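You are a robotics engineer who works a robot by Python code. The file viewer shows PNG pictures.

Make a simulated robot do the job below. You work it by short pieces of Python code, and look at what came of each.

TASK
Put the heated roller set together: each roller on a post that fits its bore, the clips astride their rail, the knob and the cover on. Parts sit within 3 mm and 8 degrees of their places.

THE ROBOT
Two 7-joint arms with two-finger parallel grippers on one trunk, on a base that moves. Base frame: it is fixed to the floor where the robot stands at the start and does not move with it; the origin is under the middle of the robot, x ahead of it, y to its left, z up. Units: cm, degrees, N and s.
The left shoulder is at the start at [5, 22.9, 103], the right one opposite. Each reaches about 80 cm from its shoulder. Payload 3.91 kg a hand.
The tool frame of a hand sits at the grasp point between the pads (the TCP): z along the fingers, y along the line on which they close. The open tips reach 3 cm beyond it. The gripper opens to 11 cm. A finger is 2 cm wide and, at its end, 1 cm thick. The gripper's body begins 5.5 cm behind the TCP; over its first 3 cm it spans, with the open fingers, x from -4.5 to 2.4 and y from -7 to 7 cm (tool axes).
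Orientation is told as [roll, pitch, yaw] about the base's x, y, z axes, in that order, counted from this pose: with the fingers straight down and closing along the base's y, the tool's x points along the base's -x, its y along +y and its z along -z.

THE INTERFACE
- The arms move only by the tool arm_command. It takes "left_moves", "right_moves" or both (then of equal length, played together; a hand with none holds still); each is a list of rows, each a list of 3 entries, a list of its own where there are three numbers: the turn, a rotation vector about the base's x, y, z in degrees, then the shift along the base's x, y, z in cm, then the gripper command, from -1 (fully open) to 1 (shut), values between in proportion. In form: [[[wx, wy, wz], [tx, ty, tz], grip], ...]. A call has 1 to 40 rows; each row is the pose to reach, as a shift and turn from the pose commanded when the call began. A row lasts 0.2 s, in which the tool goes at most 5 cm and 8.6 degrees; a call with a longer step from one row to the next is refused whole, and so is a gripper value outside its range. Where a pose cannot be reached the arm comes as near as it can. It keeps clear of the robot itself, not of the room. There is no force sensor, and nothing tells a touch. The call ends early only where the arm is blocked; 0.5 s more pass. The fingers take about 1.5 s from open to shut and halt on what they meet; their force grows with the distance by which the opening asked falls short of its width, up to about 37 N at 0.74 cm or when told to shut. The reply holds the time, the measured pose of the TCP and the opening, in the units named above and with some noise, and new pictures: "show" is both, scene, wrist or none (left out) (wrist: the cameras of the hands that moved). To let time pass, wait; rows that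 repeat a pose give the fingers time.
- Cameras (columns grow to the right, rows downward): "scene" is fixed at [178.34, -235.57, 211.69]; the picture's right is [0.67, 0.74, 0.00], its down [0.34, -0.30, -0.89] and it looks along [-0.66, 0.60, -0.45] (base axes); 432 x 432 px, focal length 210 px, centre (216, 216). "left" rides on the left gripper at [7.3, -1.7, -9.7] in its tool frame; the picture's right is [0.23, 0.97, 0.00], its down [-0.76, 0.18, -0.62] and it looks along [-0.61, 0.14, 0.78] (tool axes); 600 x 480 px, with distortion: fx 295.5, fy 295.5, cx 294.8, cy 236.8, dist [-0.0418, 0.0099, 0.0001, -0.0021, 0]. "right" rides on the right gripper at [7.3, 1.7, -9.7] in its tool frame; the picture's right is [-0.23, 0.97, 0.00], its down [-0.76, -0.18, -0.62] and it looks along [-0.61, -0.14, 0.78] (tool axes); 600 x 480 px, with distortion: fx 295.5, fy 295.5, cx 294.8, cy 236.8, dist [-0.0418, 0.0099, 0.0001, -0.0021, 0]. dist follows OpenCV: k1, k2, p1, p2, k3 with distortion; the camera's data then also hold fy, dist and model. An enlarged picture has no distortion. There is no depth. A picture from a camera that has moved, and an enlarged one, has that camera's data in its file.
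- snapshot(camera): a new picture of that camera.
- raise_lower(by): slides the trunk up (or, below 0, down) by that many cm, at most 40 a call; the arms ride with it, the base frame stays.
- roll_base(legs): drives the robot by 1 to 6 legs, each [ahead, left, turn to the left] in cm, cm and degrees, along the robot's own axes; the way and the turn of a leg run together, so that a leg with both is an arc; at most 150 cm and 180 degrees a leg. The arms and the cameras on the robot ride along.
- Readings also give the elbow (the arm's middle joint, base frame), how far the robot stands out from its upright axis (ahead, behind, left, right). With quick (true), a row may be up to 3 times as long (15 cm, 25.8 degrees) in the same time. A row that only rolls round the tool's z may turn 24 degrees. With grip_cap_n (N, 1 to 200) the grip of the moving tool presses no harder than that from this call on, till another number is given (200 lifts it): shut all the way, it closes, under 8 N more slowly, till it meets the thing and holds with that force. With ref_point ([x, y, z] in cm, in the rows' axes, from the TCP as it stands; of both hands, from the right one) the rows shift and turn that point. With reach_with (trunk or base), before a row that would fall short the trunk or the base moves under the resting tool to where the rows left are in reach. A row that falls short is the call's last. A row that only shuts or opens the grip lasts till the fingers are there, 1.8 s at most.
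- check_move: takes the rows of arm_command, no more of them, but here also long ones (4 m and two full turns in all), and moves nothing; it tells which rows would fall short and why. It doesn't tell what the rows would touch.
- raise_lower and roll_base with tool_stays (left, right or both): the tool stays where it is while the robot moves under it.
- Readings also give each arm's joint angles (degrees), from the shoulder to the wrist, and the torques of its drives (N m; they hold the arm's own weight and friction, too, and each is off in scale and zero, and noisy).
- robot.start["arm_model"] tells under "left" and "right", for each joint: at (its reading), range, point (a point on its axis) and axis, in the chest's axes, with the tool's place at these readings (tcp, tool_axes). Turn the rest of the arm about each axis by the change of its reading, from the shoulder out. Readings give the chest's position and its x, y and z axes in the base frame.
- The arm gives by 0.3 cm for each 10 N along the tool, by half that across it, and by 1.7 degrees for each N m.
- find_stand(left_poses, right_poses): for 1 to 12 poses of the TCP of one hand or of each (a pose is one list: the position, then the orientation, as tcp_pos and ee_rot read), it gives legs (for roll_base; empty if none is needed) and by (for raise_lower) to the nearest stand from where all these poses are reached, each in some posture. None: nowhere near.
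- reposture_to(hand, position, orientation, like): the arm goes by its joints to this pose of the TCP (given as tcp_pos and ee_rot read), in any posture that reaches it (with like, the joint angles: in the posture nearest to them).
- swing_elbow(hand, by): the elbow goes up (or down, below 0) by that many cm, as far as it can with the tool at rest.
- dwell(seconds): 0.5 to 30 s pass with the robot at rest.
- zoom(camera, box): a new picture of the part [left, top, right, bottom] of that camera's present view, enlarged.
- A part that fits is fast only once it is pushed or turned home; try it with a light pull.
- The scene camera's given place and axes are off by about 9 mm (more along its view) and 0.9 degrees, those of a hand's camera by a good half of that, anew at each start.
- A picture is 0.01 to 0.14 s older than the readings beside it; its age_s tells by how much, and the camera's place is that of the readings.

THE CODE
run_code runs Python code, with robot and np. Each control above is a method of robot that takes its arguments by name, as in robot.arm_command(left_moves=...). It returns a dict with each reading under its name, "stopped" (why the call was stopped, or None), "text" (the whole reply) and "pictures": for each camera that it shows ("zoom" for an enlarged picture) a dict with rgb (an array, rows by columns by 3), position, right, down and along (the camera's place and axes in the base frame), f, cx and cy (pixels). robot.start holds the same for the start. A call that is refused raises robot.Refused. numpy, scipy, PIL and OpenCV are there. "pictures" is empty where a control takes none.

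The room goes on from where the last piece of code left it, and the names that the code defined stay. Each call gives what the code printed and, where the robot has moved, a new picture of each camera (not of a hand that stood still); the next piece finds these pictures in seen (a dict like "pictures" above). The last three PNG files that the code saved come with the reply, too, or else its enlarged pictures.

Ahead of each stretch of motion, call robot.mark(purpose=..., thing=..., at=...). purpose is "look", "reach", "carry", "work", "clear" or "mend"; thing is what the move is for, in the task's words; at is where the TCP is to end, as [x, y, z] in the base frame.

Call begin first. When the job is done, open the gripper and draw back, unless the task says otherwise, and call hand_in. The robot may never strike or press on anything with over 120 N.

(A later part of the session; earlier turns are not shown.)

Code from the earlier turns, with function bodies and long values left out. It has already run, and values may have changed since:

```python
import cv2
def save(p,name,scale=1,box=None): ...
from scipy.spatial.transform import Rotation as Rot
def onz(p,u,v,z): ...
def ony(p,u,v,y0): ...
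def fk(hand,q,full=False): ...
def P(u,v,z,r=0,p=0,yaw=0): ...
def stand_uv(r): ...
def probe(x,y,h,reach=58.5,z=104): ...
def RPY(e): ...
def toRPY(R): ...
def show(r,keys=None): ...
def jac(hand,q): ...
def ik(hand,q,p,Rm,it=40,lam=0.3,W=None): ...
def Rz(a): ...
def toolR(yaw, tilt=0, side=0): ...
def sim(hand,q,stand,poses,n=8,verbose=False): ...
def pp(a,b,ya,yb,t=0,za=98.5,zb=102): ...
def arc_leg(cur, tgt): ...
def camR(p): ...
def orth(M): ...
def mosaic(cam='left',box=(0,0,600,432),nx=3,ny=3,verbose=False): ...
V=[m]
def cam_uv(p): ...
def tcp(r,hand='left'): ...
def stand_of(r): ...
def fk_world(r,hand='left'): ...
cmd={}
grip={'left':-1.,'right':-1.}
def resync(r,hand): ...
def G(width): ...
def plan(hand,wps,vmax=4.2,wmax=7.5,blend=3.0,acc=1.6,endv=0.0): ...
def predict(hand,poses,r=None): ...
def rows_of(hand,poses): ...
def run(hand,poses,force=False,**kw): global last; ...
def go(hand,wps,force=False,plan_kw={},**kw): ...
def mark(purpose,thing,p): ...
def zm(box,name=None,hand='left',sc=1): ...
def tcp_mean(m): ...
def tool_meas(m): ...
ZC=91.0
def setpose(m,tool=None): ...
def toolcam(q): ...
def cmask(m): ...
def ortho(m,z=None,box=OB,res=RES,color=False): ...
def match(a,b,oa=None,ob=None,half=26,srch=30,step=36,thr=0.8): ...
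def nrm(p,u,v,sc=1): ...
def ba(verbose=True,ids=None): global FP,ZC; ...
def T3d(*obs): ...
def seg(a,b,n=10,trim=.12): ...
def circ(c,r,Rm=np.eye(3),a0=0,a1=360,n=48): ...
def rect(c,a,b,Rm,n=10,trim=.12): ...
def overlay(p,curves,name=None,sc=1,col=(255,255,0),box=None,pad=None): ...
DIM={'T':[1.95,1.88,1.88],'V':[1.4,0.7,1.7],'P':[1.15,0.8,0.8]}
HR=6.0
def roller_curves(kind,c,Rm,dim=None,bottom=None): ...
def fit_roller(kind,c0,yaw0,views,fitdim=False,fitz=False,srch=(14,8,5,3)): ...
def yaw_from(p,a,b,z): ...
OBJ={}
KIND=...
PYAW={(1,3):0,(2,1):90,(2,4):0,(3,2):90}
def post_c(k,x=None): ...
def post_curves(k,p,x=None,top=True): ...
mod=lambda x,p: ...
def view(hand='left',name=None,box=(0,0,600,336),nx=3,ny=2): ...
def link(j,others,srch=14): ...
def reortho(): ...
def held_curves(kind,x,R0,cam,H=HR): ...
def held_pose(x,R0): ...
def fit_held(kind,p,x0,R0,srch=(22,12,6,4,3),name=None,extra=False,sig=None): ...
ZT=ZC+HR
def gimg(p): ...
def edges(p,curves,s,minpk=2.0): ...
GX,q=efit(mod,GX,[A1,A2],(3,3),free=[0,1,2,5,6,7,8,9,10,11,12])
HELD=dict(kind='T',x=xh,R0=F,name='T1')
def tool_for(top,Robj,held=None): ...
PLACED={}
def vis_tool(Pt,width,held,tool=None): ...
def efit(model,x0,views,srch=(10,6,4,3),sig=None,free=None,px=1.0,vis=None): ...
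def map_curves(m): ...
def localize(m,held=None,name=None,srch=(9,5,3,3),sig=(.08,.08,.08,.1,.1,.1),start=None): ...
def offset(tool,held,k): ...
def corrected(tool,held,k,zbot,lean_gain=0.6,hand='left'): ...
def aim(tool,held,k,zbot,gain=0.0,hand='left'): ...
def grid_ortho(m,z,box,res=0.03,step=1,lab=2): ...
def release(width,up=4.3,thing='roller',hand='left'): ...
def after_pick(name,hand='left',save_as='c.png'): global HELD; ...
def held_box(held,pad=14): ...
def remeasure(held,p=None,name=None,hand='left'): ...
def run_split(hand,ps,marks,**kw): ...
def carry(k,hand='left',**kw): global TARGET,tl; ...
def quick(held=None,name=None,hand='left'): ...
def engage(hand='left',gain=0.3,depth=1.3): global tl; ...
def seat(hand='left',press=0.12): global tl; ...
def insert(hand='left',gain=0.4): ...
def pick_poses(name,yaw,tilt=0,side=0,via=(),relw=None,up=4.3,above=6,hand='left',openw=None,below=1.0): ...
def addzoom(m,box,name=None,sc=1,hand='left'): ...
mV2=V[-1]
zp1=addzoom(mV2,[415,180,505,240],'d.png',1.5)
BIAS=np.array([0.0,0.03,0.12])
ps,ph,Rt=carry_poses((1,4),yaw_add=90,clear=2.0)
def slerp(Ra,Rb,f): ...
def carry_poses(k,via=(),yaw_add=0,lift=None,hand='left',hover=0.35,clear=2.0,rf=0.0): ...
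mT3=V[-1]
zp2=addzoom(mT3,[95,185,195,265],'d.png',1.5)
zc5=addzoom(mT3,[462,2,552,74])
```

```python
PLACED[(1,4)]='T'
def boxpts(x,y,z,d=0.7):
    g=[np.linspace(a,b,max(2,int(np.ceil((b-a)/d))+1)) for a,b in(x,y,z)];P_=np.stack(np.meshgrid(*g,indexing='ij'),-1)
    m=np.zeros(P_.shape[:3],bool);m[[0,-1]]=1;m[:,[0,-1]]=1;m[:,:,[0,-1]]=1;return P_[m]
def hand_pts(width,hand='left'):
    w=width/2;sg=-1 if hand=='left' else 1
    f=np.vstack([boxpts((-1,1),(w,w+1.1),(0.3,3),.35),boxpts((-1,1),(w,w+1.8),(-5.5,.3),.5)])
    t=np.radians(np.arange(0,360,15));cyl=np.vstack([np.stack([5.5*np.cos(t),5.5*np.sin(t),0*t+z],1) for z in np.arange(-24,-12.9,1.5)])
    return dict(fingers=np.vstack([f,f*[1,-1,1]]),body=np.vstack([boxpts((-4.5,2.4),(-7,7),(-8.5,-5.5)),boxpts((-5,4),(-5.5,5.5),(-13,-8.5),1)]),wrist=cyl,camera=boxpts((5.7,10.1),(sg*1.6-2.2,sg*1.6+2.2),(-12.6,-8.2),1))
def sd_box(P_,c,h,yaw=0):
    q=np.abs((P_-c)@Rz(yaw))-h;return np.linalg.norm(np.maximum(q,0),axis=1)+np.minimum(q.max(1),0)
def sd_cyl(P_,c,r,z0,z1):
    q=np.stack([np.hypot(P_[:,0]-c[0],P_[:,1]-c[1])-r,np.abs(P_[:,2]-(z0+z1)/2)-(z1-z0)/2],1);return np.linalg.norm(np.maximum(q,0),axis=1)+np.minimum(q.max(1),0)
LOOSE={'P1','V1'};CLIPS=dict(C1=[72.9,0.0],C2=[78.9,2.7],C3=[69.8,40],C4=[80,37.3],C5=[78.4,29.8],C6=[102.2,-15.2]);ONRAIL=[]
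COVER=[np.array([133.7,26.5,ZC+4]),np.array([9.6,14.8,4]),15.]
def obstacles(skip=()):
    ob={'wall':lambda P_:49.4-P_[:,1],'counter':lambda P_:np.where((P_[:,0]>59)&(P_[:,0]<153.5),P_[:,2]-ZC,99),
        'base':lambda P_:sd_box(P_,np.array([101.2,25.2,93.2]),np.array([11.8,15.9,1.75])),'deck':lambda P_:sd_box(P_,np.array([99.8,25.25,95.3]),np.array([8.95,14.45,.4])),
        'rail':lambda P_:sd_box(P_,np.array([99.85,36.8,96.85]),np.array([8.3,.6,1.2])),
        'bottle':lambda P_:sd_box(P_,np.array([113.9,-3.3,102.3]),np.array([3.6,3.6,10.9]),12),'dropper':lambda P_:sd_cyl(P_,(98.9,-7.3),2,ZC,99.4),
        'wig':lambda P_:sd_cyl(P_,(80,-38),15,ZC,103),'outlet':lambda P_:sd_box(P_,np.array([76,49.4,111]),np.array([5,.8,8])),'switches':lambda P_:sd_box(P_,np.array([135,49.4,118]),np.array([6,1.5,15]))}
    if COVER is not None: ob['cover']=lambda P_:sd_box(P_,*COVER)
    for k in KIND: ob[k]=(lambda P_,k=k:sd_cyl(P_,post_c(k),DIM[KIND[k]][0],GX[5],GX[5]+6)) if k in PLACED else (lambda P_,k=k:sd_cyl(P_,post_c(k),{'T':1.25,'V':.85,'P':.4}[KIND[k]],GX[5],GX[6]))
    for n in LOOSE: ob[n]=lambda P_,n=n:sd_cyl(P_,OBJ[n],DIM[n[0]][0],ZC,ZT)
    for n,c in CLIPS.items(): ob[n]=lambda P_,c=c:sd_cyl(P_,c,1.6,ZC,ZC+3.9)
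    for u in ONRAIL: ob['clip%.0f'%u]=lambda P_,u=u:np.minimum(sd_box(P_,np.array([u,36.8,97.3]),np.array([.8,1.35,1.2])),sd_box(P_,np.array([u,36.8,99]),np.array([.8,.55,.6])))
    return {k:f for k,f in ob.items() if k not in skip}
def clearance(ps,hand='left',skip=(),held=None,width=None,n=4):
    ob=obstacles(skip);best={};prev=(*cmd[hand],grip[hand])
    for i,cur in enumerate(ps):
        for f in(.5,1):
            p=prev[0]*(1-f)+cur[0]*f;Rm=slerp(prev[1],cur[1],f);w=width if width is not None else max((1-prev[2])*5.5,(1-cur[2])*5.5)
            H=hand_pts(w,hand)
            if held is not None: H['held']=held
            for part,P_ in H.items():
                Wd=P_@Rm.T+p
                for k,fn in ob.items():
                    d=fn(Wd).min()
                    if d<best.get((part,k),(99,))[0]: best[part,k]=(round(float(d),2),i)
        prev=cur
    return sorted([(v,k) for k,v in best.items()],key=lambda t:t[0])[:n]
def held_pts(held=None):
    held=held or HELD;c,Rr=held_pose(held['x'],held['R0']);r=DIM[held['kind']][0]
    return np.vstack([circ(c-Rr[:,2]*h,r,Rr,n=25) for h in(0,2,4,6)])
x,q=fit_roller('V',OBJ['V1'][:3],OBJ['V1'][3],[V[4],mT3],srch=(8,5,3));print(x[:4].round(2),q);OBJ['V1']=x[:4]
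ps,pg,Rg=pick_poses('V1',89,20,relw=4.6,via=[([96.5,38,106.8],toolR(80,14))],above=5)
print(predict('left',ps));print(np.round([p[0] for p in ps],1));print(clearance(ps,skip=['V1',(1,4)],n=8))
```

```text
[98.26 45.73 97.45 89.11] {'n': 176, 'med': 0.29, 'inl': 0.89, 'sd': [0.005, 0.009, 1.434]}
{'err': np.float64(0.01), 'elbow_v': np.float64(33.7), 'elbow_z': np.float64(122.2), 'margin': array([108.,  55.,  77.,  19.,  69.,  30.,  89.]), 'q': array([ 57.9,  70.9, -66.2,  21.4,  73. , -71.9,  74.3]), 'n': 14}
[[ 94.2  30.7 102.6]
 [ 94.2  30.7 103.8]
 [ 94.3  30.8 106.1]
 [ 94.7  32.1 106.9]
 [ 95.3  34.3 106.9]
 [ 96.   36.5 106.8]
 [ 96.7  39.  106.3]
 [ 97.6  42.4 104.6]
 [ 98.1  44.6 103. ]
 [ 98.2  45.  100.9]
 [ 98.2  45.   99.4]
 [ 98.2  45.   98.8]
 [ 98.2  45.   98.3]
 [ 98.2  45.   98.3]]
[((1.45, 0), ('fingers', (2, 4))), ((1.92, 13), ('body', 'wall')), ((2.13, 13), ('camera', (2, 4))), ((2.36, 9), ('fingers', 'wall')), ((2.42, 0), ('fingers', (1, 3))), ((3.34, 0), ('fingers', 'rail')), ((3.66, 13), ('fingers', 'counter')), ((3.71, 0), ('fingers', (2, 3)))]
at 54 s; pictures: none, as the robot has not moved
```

```python
print(robot.check_move(left_moves=rows_of('left',ps))['text'])
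run_split('left',ps,[(0,'clear','teal roller'),(1,'reach','purple roller')])
after_pick('V1');LOOSE.discard('V1')
```

```text
every row is in reach
t 55.0 rows 1 tcp [ 94.12  30.71 102.73] dp [-0.12 -0.01  0.1 ] dw [-0.1  0.1 -0.1] grip 4.59 q [56.9, 91.2, -70.1, 68.9, 95.2, -77.6, 70.2] elbow [ 65.  33. 128.] stopped None
t 59.1 rows 13 tcp [98.3  44.98 98.51] dp [ 0.06 -0.04  0.25] dw [ 0.1  0.2 -0.1] grip 2.92 q [61.1, 71.3, -73.5, 21.4, 77.3, -71.3, 74.3] elbow [ 71.  26. 123.] stopped None
expected [-0.261  0.059  1.294]
held [-0.328 -0.007  1.17  -0.35  -0.031  0.291] {'med': 0.17, 'inl': 1.0}
top in room [98.32 45.75 97.58] lean [0.03 0.29]
at 59 s; pictures: scene, left, c.png
```

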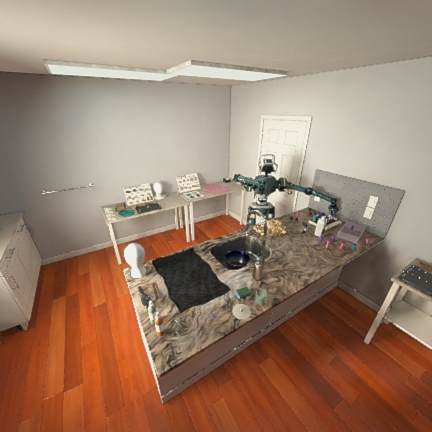

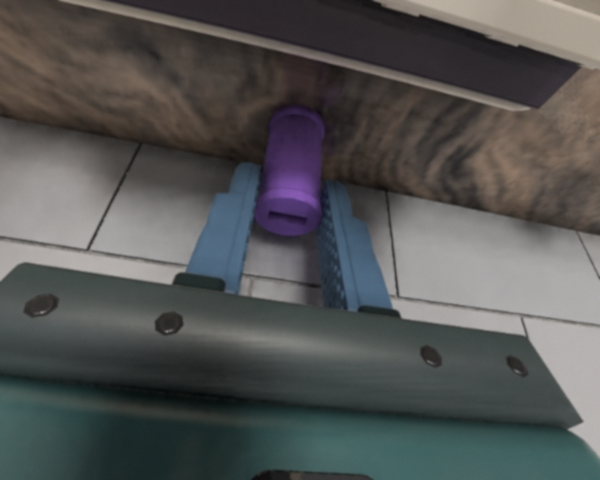

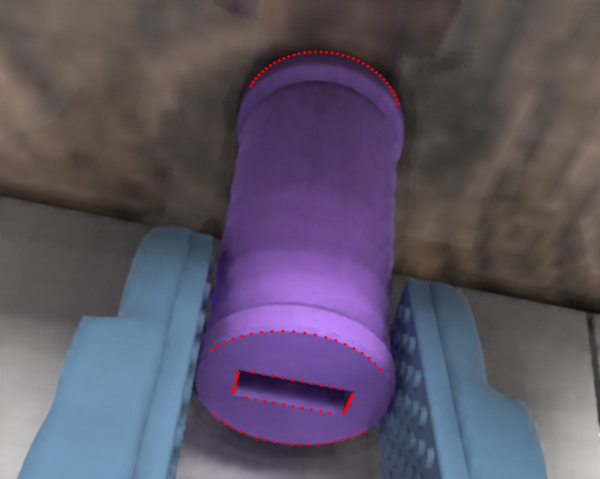

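```python
R0=cmd['left'][1];via=[([98.6,40.5,110],Rz(-22)@R0)]
ps,ph,Rt=carry_poses((2,4),via=via);print(predict('left',ps),toRPY(Rt));print(np.round([p[0] for p in ps],1))
cl=clearance(ps,held=held_pts(),width=2.9,skip=['counter',(2,4)],n=6);print(cl)
print('seated',clearance([(ph-[0,0,5.4],Rt,G(3.8))],width=3.8,skip=[(2,4)]) if False else '')
assert cl[0][0][0]>1.0
carry((2,4),via=via)
```

```text
{'err': np.float64(0.01), 'elbow_v': np.float64(34.7), 'elbow_z': np.float64(123.1), 'margin': array([92., 51., 69., 23., 75., 29., 95.]), 'q': array([ 72. ,  95.4, -78. ,  74.8,  88.6, -64.8,  12.9]), 'n': 20} [  0.14743724 -20.38941109   0.18246185]
[[ 98.2  45.   99.5]
 [ 98.2  45.  102.4]
 [ 98.2  45.  106.5]
 [ 98.3  44.6 109.5]
 [ 98.4  43.2 110. ]
 [ 98.5  41.7 110. ]
 [ 98.6  40.3 110. ]
 [ 98.7  39.2 110. ]
 [ 98.7  38.1 110. ]
 [ 98.8  37.  110. ]
 [ 98.9  35.9 110. ]
 [ 98.9  34.8 110. ]
 [ 99.   33.7 109.9]
 [ 99.1  32.6 109.9]
 [ 99.1  31.6 109.9]
 [ 99.1  30.9 109.9]
 [ 99.2  30.7 109.6]
 [ 99.2  30.7 109.1]
 [ 99.2  30.7 108.5]
 [ 99.2  30.7 107.9]]
[((1.92, 2), ('body', 'wall')), ((2.23, 2), ('held', 'wall')), ((2.3, 19), ('held', (1, 4))), ((2.38, 2), ('fingers', 'wall')), ((2.4, 0), ('camera', (1, 4))), ((3.13, 0), ('held', 'base'))]
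seated 
t 63.6 rows 20 tcp [ 99.14  30.69 107.98] dp [-0.02 -0.01  0.06] dw [-0.1  0.2  0.1] grip 2.9 q [66.0, 95.4, -72.5, 74.3, 89.5, -64.6, 12.7] elbow [ 63.  34. 128.] stopped None
loc [ 0.136  0.003 -0.045  0.002 -0.026 -0.027] {'n': 168, 'med': 0.4, 'inl': 0.83, 'sd': [0.023, 0.015, 0.021, 0.075, 0.095, 0.057]}
tool-cmd [0.127 0.052 0.129] [-0.09  0.12  0.1 ]
held [-0.321 -0.009  1.165 -0.367 -0.01   0.36 ] {'med': 0.21, 'inl': 0.96}
bottom-post [0.097 0.009 0.359] above deck 5.39 lean [0.19 0.11] yaw 0.08
at 64 s; pictures: scene, left, m.png, c.png
```

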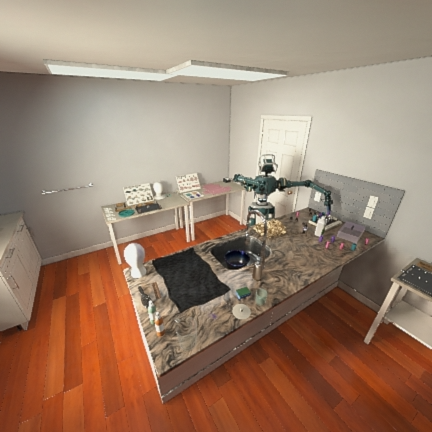

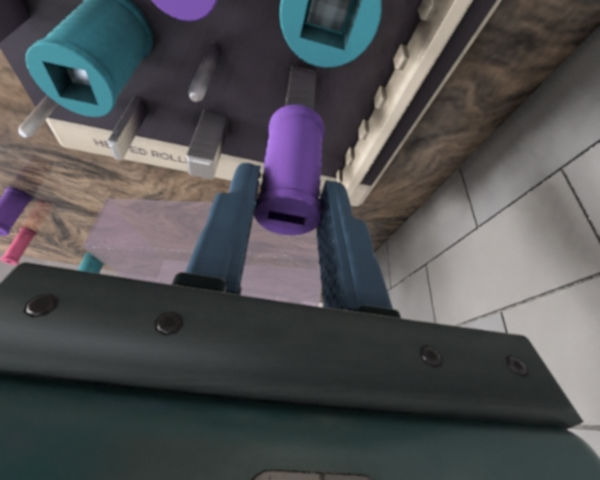

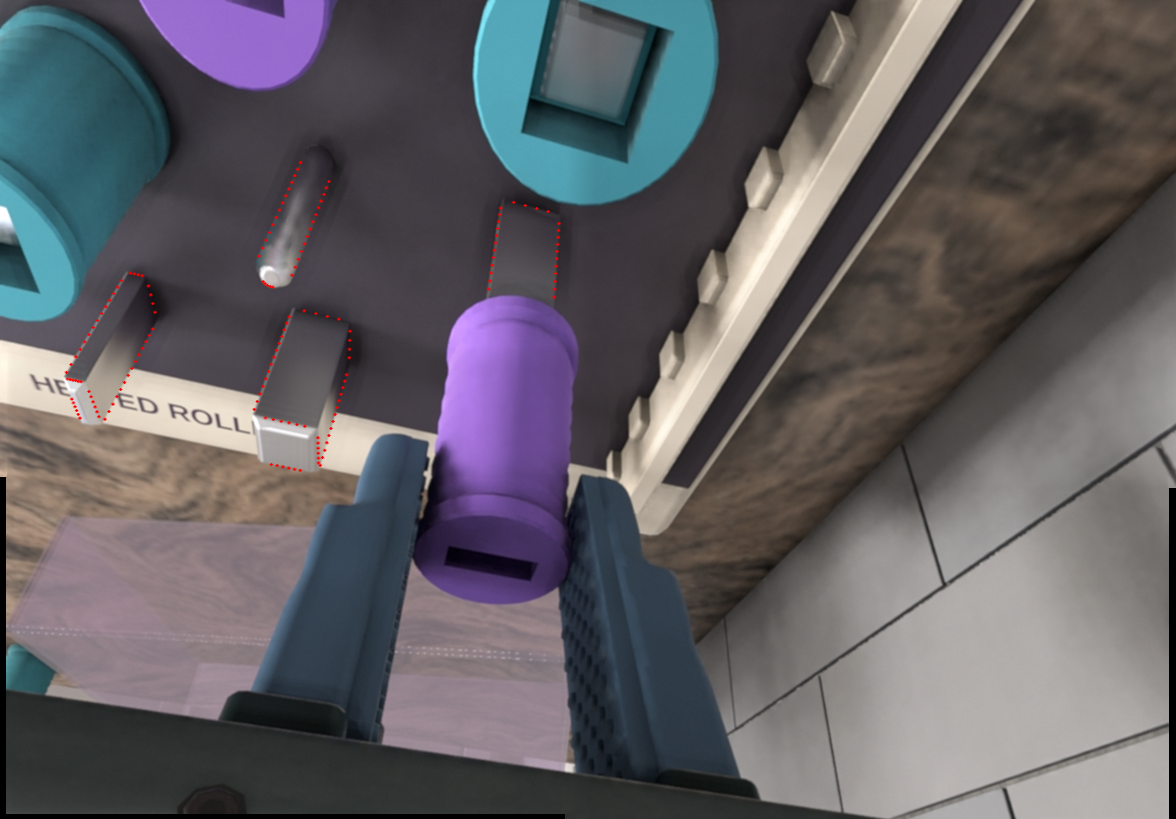

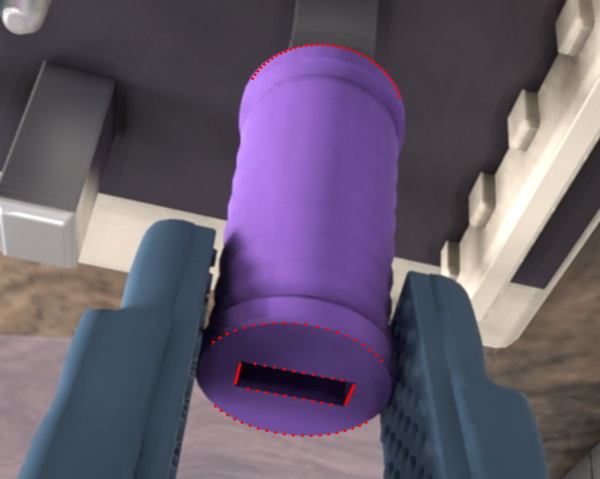

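```python
mV1=V[-1]
BIAS=np.array([0.05,0.04,0.12])
print(clearance([(cmd['left'][0]-[0,0,5.4],cmd['left'][1],G(3.8))],width=3.8,skip=[(2,4)]))
insert()
```

```text
[((2.18, 0), ('fingers', (2, 3))), ((2.55, 0), ('fingers', (1, 4))), ((2.82, 0), ('fingers', 'rail')), ((2.93, 0), ('fingers', (1, 3)))]
shift [-0.074 -0.013 -0.357]
t 65.0 rows 5 tcp [ 98.98  30.62 106.45] dp [-0.11 -0.06  0.19] dw [ 0.  -0.3  0.1] grip 2.9 q [64.4, 95.9, -74.4, 75.5, 90.0, -60.9, 13.6] elbow [ 63.  35. 129.] stopped None
loc [ 0.113  0.004 -0.032  0.008  0.005 -0.016] {'n': 140, 'med': 0.36, 'inl': 0.82, 'sd': [0.023, 0.014, 0.021, 0.079, 0.083, 0.064]}
tool-cmd [-0.016 -0.003  0.182] [ 0.03 -0.3   0.04]
held [-0.32  -0.008  1.162 -0.368 -0.002  0.35 ] {'med': 0.21, 'inl': 0.97}
bottom-post [-0.061 -0.043 -1.235] above deck 3.79 lean [-0.31 -0.03] yaw 0.04
[6.13, 4.92, 4.74, 0.2, 0.14, -0.07, 0.01]
bottom-post [-0.061 -0.043 -1.235] above deck 3.79 lean [-0.31 -0.03] yaw 0.04
t 66.4 rows 6 tcp [ 99.11  30.73 102.57] dp [0.02 0.04 0.22] dw [-0.1 -0.   0.1] grip 2.9 q [61.2, 94.1, -77.9, 73.7, 91.6, -54.5, 13.6] elbow [ 63.  34. 128.] stopped None
loc [ 0.127 -0.074 -0.014 -0.02  -0.023  0.045] {'n': 107, 'med': 0.39, 'inl': 0.75, 'sd': [0.028, 0.013, 0.021, 0.084, 0.085, 0.077]}
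tool-cmd [ 0.064 -0.019  0.286] [ 0.   -0.18  0.11]
held [-0.368 -0.     1.231 -0.122 -0.324  0.013] {'med': 0.24, 'inl': 0.88}
bottom-post [ 0.108 -0.022 -5.094] above deck -0.07 lean [-0.53 -0.3 ] yaw 0.46
[5.26, 3.86, 4.12, 0.15, 0.29, 0.06, 0.0]
at 66 s; pictures: scene, left, m.png, c.png
```

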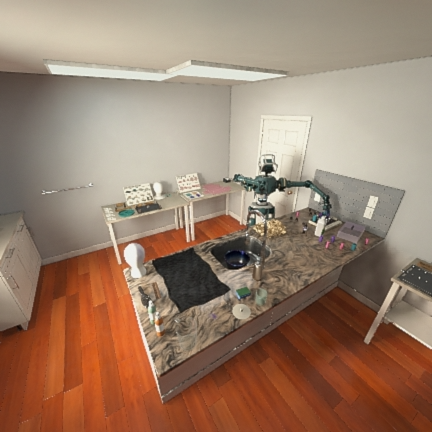

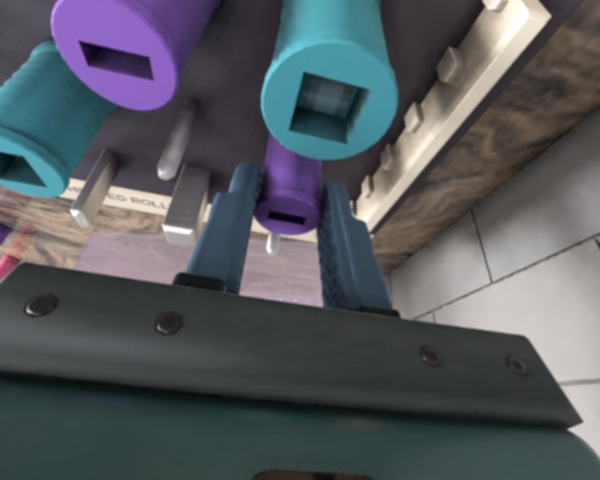

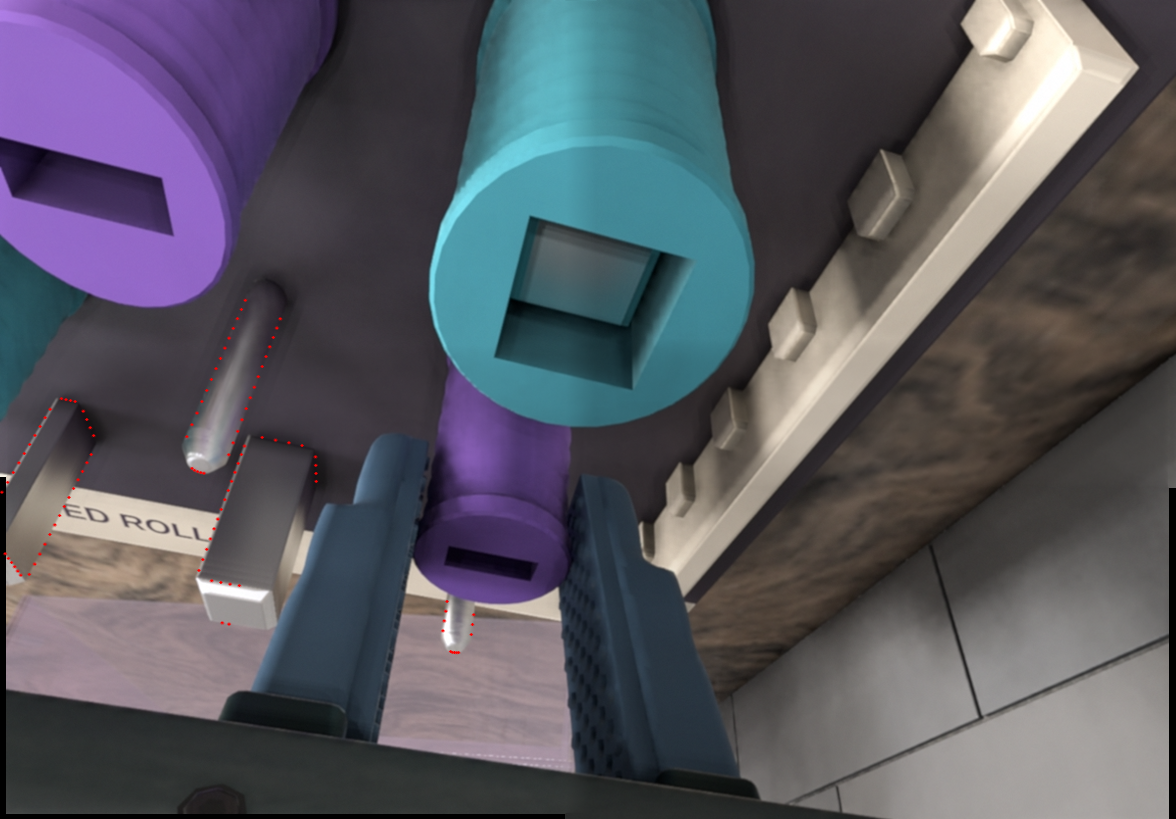

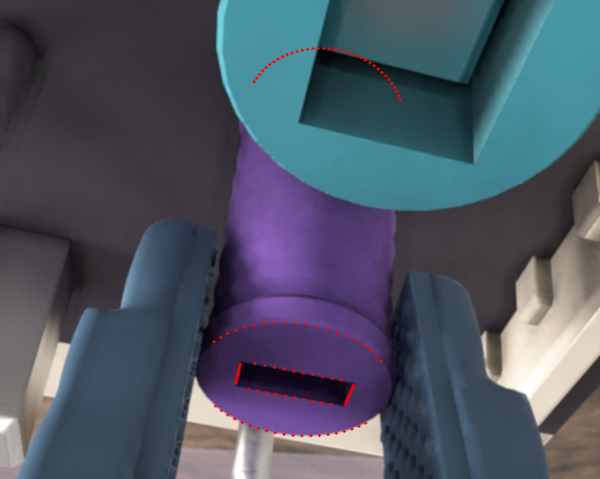

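```python
PLACED[(2,4)]='V'
ps,pg,Rg=pick_poses('P1',15,0,relw=3.8,via=[([88,23.5,107],toolR(6,12))],up=4.6)
print(predict('left',ps));print(np.round([p[0] for p in ps],1));cl=clearance(ps,skip=['P1',(2,4)],n=5);print(cl)
assert cl[0][0][0]>1.0
run_split('left',ps,[(0,'clear','purple roller'),(1,'reach','pink roller')])
after_pick('P1');LOOSE.discard('P1');mP1=V[-1]
```

```text
{'err': np.float64(0.01), 'elbow_v': np.float64(37.2), 'elbow_z': np.float64(128.1), 'margin': array([106.,  36.,  61.,   7.,  72.,  43.,  91.]), 'q': array([ 55.3, 105.1, -85.6, 134.7,  74.8, -63.3,  80.6]), 'n': 17}
[[ 99.1  30.7 102.3]
 [ 99.1  30.7 103.6]
 [ 98.9  30.6 106. ]
 [ 97.   29.3 107. ]
 [ 93.6  27.1 107. ]
 [ 90.2  24.9 107. ]
 [ 86.8  22.7 106.8]
 [ 83.5  20.6 106.3]
 [ 80.1  18.4 105.7]
 [ 76.7  16.2 105.2]
 [ 73.5  14.1 104.7]
 [ 71.9  13.1 103.5]
 [ 71.7  12.9 101.3]
 [ 71.7  12.9  99.6]
 [ 71.7  12.9  98.9]
 [ 71.7  12.9  98.4]
 [ 71.7  12.9  98.4]]
[((2.08, 0), ('fingers', (2, 3))), ((2.13, 4), ('fingers', (1, 3))), ((2.13, 4), ('fingers', (1, 4))), ((2.76, 0), ('fingers', 'rail')), ((3.48, 0), ('fingers', 'deck'))]
t 67.0 rows 1 tcp [ 98.91  30.44 102.41] dp [-0.18 -0.24  0.06] dw [-0.1 -0.   0.1] grip 3.79 q [61.0, 94.0, -78.1, 74.0, 91.6, -54.1, 13.9] elbow [ 64.  35. 128.] stopped None
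t 71.4 rows 16 tcp [71.69 12.95 98.51] dp [-0.03  0.    0.12] dw [0.  0.  0.1] grip 2.14 q [57.8, 105.6, -87.3, 134.9, 75.1, -64.1, 80.1] elbow [ 59.  36. 131.] stopped None
expected [-0.097  0.01   1.15 ]
held [-0.027 -0.013  1.071  0.     0.267  0.223] {'med': 0.21, 'inl': 0.93}
top in room [71.71 12.95 97.52] lean [0.15 0.32]
at 71 s; pictures: scene, left, c.png
```

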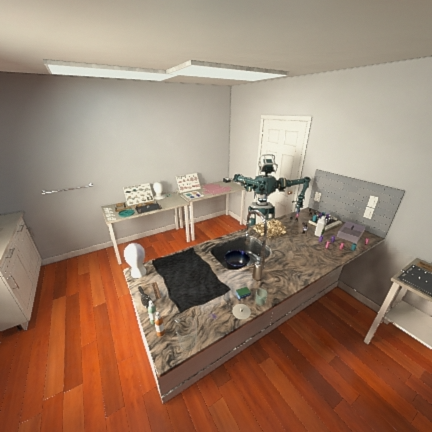

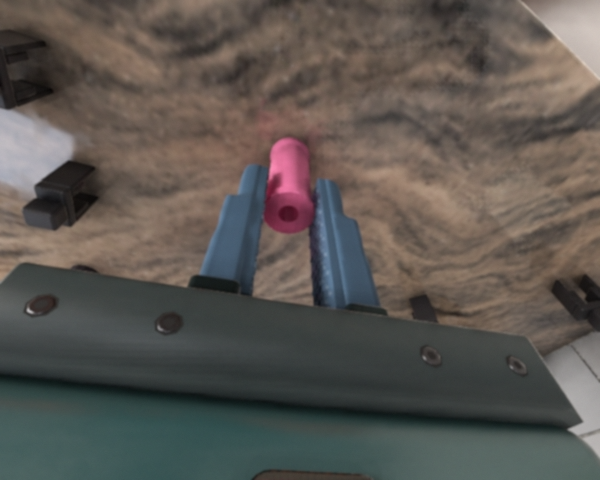

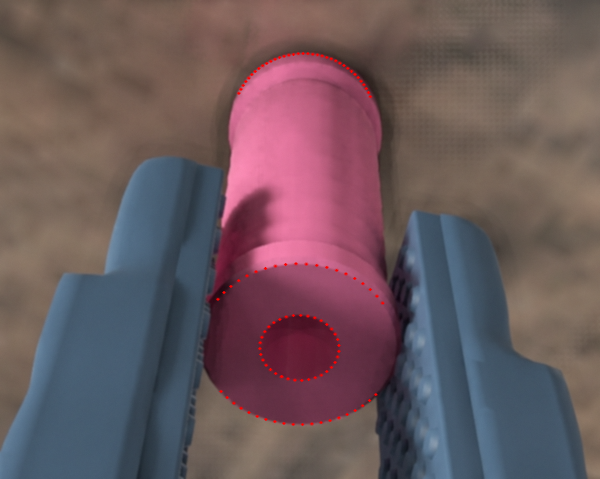

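```python
zc2=addzoom(mP1,[12,150,112,235]);zc1=addzoom(mP1,[0,20,90,115])
def enh(p,sc=1.5,g=0.55):
    a=(p['rgb']/255.)**g;a=((a-0.15)/0.6).clip(0,1)*255
    return cv2.resize(a.astype(np.uint8),None,fx=sc,fy=sc,interpolation=cv2.INTER_CUBIC)
save(np.hstack([enh(zc2),enh(zc1)]),'m.png');save(np.hstack([enh(zc5),enh(V[1]['z'][1])]),'c.png')
```

```text
at 71 s; pictures: m.png, c.png
```

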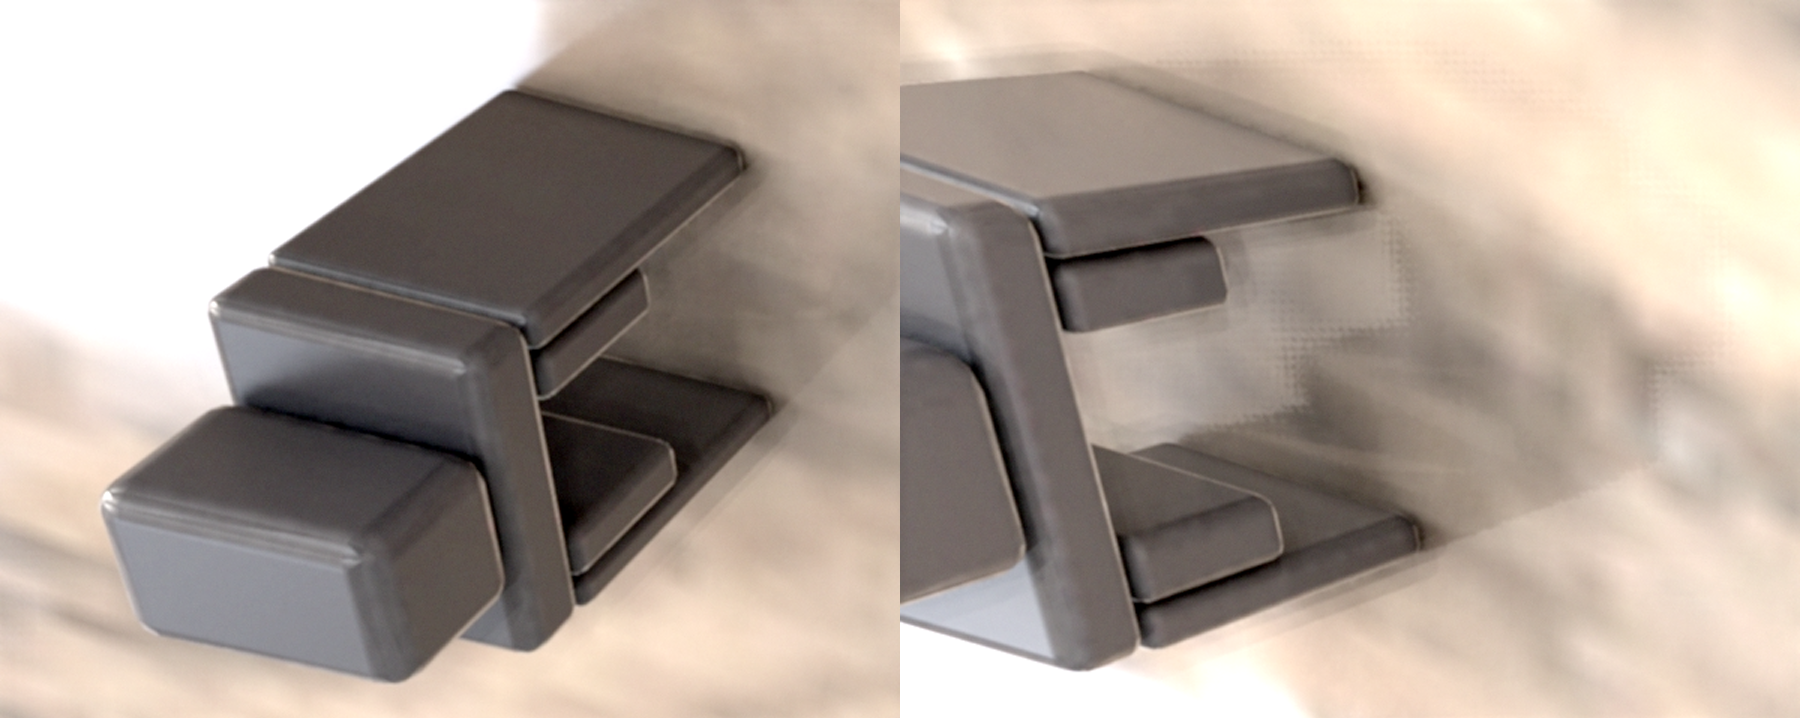

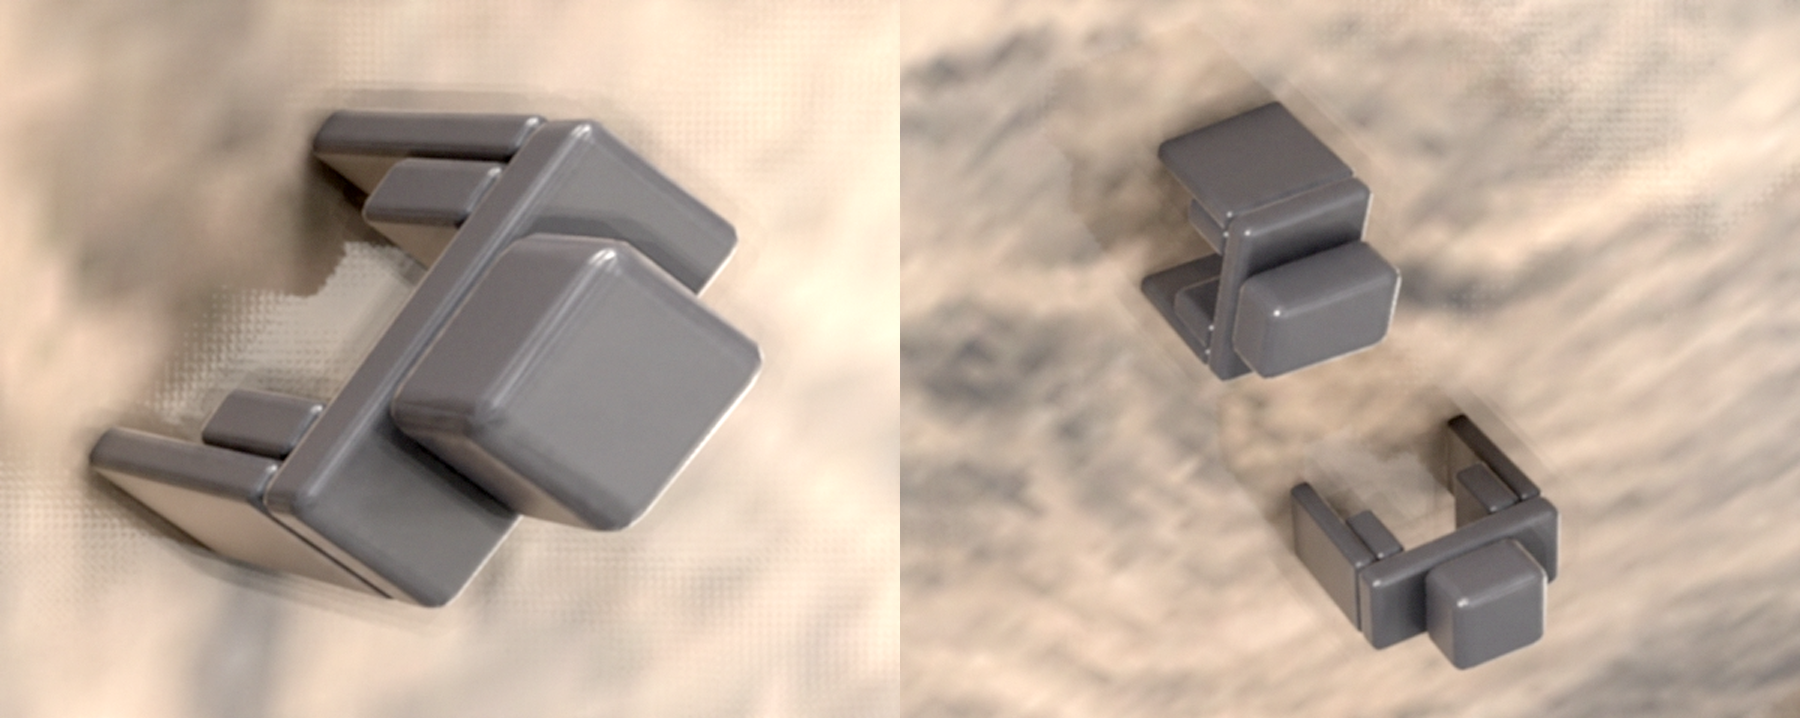

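```python
def px(p,u,v,sc=1.5,ox=0): return (p,(u-ox+.5)/sc-.5,(v+.5)/sc-.5)
Zc=V[1]['z'][1];Zd=V[1]['z'][2]
for nm,a in dict(A=px(zc5,92,460),B=px(zc5,330,113),c=px(Zc,1160,152,ox=900),d=px(Zc,1278,102,ox=900),e=px(Zc,1143,285,ox=900),c2a=px(zc2,510,90),c2b=px(zc2,742,148),c2c=px(zc2,772,415),c4a=px(Zc,1293,488,ox=900),c4b=px(Zc,1463,415,ox=900)).items(): print(nm,onz(*a,ZC).round(2))
ta=[(483,418),(610,250),(755,352),(620,522)];tb=[(1277,312),(1396,274),(1386,335),(1270,374)]
for sh in range(4):
    for sg in(1,-1):
        rs=[T3d(px(zc5,*ta[i]),px(Zc,*tb[(sg*i+sh)%4],ox=900)) for i in range(4)]
        if max(r[1].max() for r in rs)<0.12: print([(r[0].round(2),r[1][0]) for r in rs])
```

```text
A [79.94 30.07 91.45]
B [78.42 28.22 91.45]
c [78.48 28.39 91.45]
d [77.25 29.29 91.45]
e [79.92 30.05 91.45]
c2a [78.19  1.21 91.45]
c2b [77.89  2.74 91.45]
c2c [80.26  3.16 91.45]
c4a [81.08 35.64 91.45]
c4b [79.01 36.84 91.45]
[(array([79.44, 29.56, 95.73]), np.float64(0.036)), (array([78.81, 28.78, 95.72]), np.float64(0.022)), (array([77.77, 29.67, 95.75]), np.float64(0.053)), (array([78.36, 30.5 , 95.66]), np.float64(0.053))]
at 71 s; pictures: none, as the robot has not moved
```

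```python
CD=np.array([1.6,2.5,.3,2.5,.5,1.2,1.25,.35,1.2,.15])  # L, W, leg thickness, leg height, bridge, tab width, tab height, pad thickness, pad bottom, tab rounding
def clip_boxes(d):
    L,W,t,hl,hb,wt,ht,tp,zp,rt=d;bs=[]
    for s_ in(1,-1):
        bs.append((np.array([0,s_*(W-t)/2,hl/2]),np.array([L/2,t/2,hl/2]),.07))
        bs.append((np.array([0,s_*(W/2-t-tp/2),(hl+zp)/2]),np.array([L/2,tp/2,(hl-zp)/2]),.07))
    bs.append((np.array([0,0,hl+hb/2]),np.array([L/2,W/2,hb/2]),.1));bs.append((np.array([0,0,hl+hb+ht/2]),np.array([L/2,wt/2,ht/2]),rt))
    return bs
def hit_boxes(cam,P_,bs,skip,shrink=-.03):
    d=P_-cam;out=np.zeros(len(P_),bool)
    for j,(c,h,r) in enumerate(bs):
        if j==skip: continue
        t0=(c-(h-shrink)-cam)/d;t1=(c+(h-shrink)-cam)/d;out|=np.minimum(t0,t1).max(1)<np.maximum(t0,t1).min(1)
    return out
def sil_spec(bs,camL,dens=9):
    """outline samples of a set of rounded boxes, seen from camL (in their frame)"""
    spec=[]
    for j,(c,h,r) in enumerate(bs):
        for ax in range(3):
            i1,i2=[(1,2),(0,2),(0,1)][ax]
            for s1 in(1,-1):
                for s2 in(1,-1):
                    f1=s1*(camL[i1]-c[i1])>h[i1];f2=s2*(camL[i2]-c[i2])>h[i2]
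                    if f1==f2 or h[ax]-r<.12: continue
                    n=max(3,int(2*h[ax]*dens));t=np.linspace(-.9,.9,n);sp=(j,ax,i1,i2,s1,s2,t)
                    ok=~hit_boxes(camL,sil_pts(bs,sp,camL),bs,j)
                    if ok.sum()>=2: spec.append((j,ax,i1,i2,s1,s2,t[ok]))
    return spec
def sil_pts(bs,sp,camL):
    j,ax,i1,i2,s1,s2,t=sp;c,h,r=bs[j];P_=np.tile(c,(len(t),1)).astype(float);P_[:,ax]+=t*(h[ax]-r);P_[:,i1]+=s1*(h[i1]-r);P_[:,i2]+=s2*(h[i2]-r)
    e=np.zeros(3);e[ax]=1;n=np.cross(e,P_[0]-camL);n/=np.linalg.norm(n)
    if n[i1]*s1+n[i2]*s2<0: n=-n
    return P_+r*n
def clip_curves(c,Rm,d,cam,spec):
    camL=Rm.T@(cam-c);bs=clip_boxes(d);return [sil_pts(bs,sp,camL)@Rm.T+c for sp in spec]
def fit_clip(x0,views,dims=False,srch=((30,20,12),(8,5,3)),name=None):
    x=np.r_[x0[:3],CD]
    for sr in srch:
        sp={id(p):sil_spec(clip_boxes(x[3:]),Rz(x[2]).T@(p['position']-[x[0],x[1],ZC])) for p in views}
        mod=lambda x,p: clip_curves(np.array([x[0],x[1],ZC]),Rz(x[2]),x[3:],p['position'],sp[id(p)])
        x,q=efit(mod,x,views,sr,free=list(range(13)) if dims else [0,1,2],sig=np.r_[1,1,20,np.full(9,.15),.03])
    if name: save(np.hstack([cv2.resize(a,(int(a.shape[1]*480/a.shape[0]),480)) for a in [overlay(p,mod(x,p),pad=25,col=(255,0,0)) for p in views]]),name)
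    return x,q
x,q=fit_clip([78.57,29.62,141],[zc5,Zc],True,((30,20,12),(12,8,5),(5,3,3)),'m.png');print(x.round(3),q);CD=x[3:];CP={'C5':x[:3]}
x,q=fit_clip([79.23,2.18,101],[zc2,V[2]],True,((20,12),(8,5),(5,3,3)),'c.png');print(x.round(3),q);CP['C2']=x[:3]
```

```text
[ 78.614  29.633 139.123   1.577   2.484   0.286   2.603   0.519   1.184
   1.239   0.398   1.287   0.194] {'n': 289, 'med': 0.31, 'inl': 0.93, 'sd': [0.002, 0.002, 0.139, 0.006, 0.003, 0.004, 0.011, 0.013, 0.009, 0.015, 0.006, 0.016, 0.017]}
[7.92840e+01 2.15200e+00 1.01023e+02 1.51200e+00 2.58100e+00 3.64000e-01
 2.92000e+00 2.50000e-01 1.09400e+00 1.12400e+00 4.08000e-01 1.19300e+00
 2.30000e-02] {'n': 279, 'med': 0.32, 'inl': 0.7, 'sd': [0.007, 0.004, 0.17, 0.01, 0.014, 0.012, 0.038, 0.038, 0.018, 0.016, 0.007, 0.02, 0.025]}
at 71 s; pictures: m.png, c.png
```

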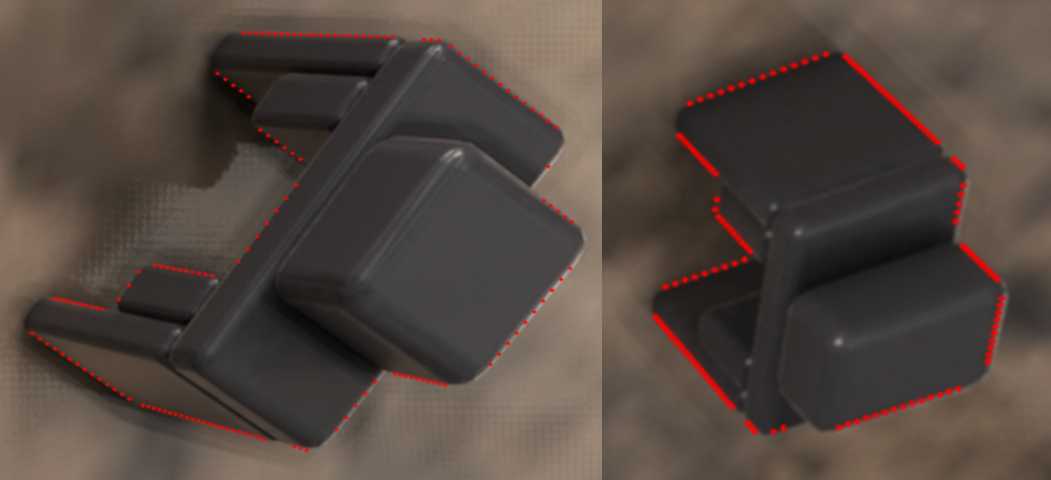

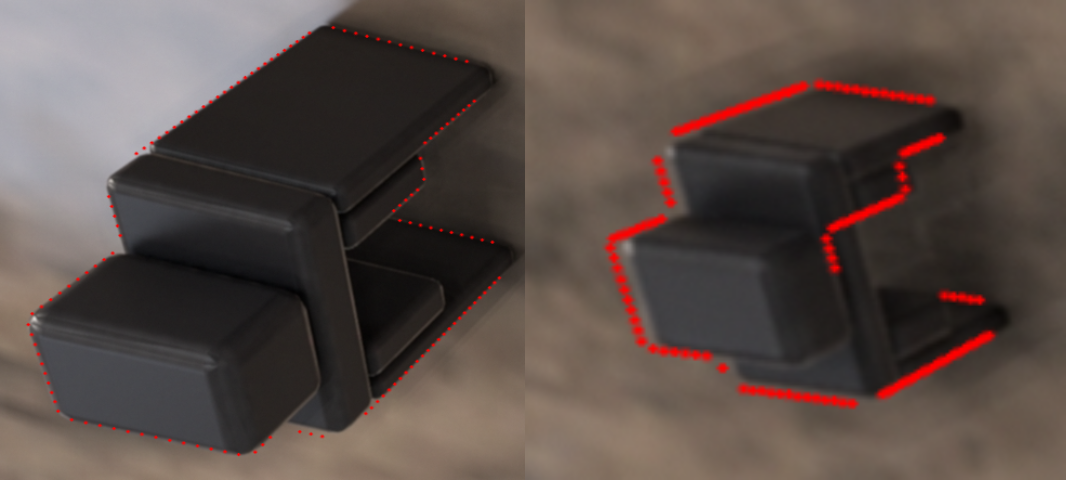

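```python
CD=np.array([1.6,2.5,.3,2.6,.5,1.2,1.25,.4,1.3,.19])
print('pin top',T3d(px(zp1,354,538),px(zp2,328,402)))
print('rail far end: top near',T3d(px(zp1,537,478),px(zp2,572,517)),'top far',T3d(px(zp1,620,468),px(zp2,607,563)),'shoulder near',T3d(px(zp1,505,476),px(zp2,557,496)))
print('rib end base',T3d(px(zp1,392,270),px(zp2,667,320)) ,T3d(px(zp1,389,305),px(zp2,623,329)))
def setT(P_): return np.array([GX[0],GX[1],0])+np.asarray(P_,float)@Rz(GX[2]).T
def toSet(P_): return (np.asarray(P_,float)-[GX[0],GX[1],0])@Rz(GX[2])
RX=np.array([22.85,.5,98.05,.2,.15,5.55,8.3,.4,1.1,2.7,.45])  # centre b, half width, top z, chamfer height, chamfer inset, centre a, half length, rib thickness, rib height, pitch, rib half width
def rail_curves(m,x=None,ribs=True,a_rng=None):
    x=RX if x is None else x
    b,w,zt,ch,ci,a,hl,rt,rh,pt,rw=x;zd=GX[5];cam=toSet(m['position']);cs=[];b0=RX[0]
    a0,a1=a_rng or (a-hl+.3,a+hl-.3)
    sd=-1 if cam[1]<b0 else 1
    if abs(cam[1]-b0)>1.5:
        for i in range(6): cs.append(seg([a+(i-2.5)*pt-.6,b+sd*w,zd],[a+(i-2.5)*pt+.6,b+sd*w,zd],5,0))
        if ribs:
            for i in range(1,6):
                ac=a+(i-3)*pt;cs.append(seg([ac-rw,b+sd*(w+rt),zd],[ac+rw,b+sd*(w+rt),zd],4,.2))
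                for s_ in(1,-1): cs.append(seg([ac+s_*rw,b+sd*(w+rt),zd],[ac+s_*rw,b+sd*(w+.1),zd],3,.25)) if s_*(cam[0]-(RX[5]+(i-3)*2.7))>1.5 else None
                s_=-1 if cam[0]>RX[5]+(i-3)*2.7 else 1
                cs.append(seg([ac+s_*rw,b+sd*(w+rt),zd+.1],[ac+s_*rw,b+sd*(w+rt),zd+.4],3,0))
    slope=abs(cam[1]-b0)/(cam[2]-98)
    if slope>RX[4]/RX[3]+.1: cs.append(seg([a0,b-sd*(w-ci),zt],[a1,b-sd*(w-ci),zt],30,0))
    elif slope<RX[4]/RX[3]-.1: cs.append(seg([a0,b-sd*w,zt-ch],[a1,b-sd*w,zt-ch],30,0))
    return [setT(c) for c in cs]
mSeat=V[mV1['id']+2]
for z,nm in((zp1,'zp1'),(zp2,'zp2')): print(nm,z['position'].round(2))
save(np.hstack([grid_ortho(v_,98.1,(90,34.5,100,39),.012,.5,2) for v_ in(mV2,mV1)]),'m.png')
save(np.vstack([grid_ortho(v_,GX[5],(90,34.5,110,39),.012,.5,2) for v_ in(mV2,mV1,mSeat)]),'c.png')
```

```text
pin top (array([111.38890824,  35.72183313,  95.79441654]), array([0.021, 0.021]))
rail far end: top near (array([108.01024171,  36.4165448 ,  98.04223159]), array([0.015, 0.015])) top far (array([108.02351616,  37.05952051,  98.05140081]), array([0.038, 0.038])) shoulder near (array([108.11225982,  36.22173434,  97.89121388]), array([0.001, 0.001]))
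rib end base (array([107.45733113,  35.82455301,  95.7446898 ]), array([0.006, 0.006])) (array([108.01748476,  35.85023415,  95.66485907]), array([0.013, 0.013]))
zp1 [ 85.58  29.04 115.79]
zp2 [ 92.2   23.89 117.42]
at 71 s; pictures: m.png, c.png
```

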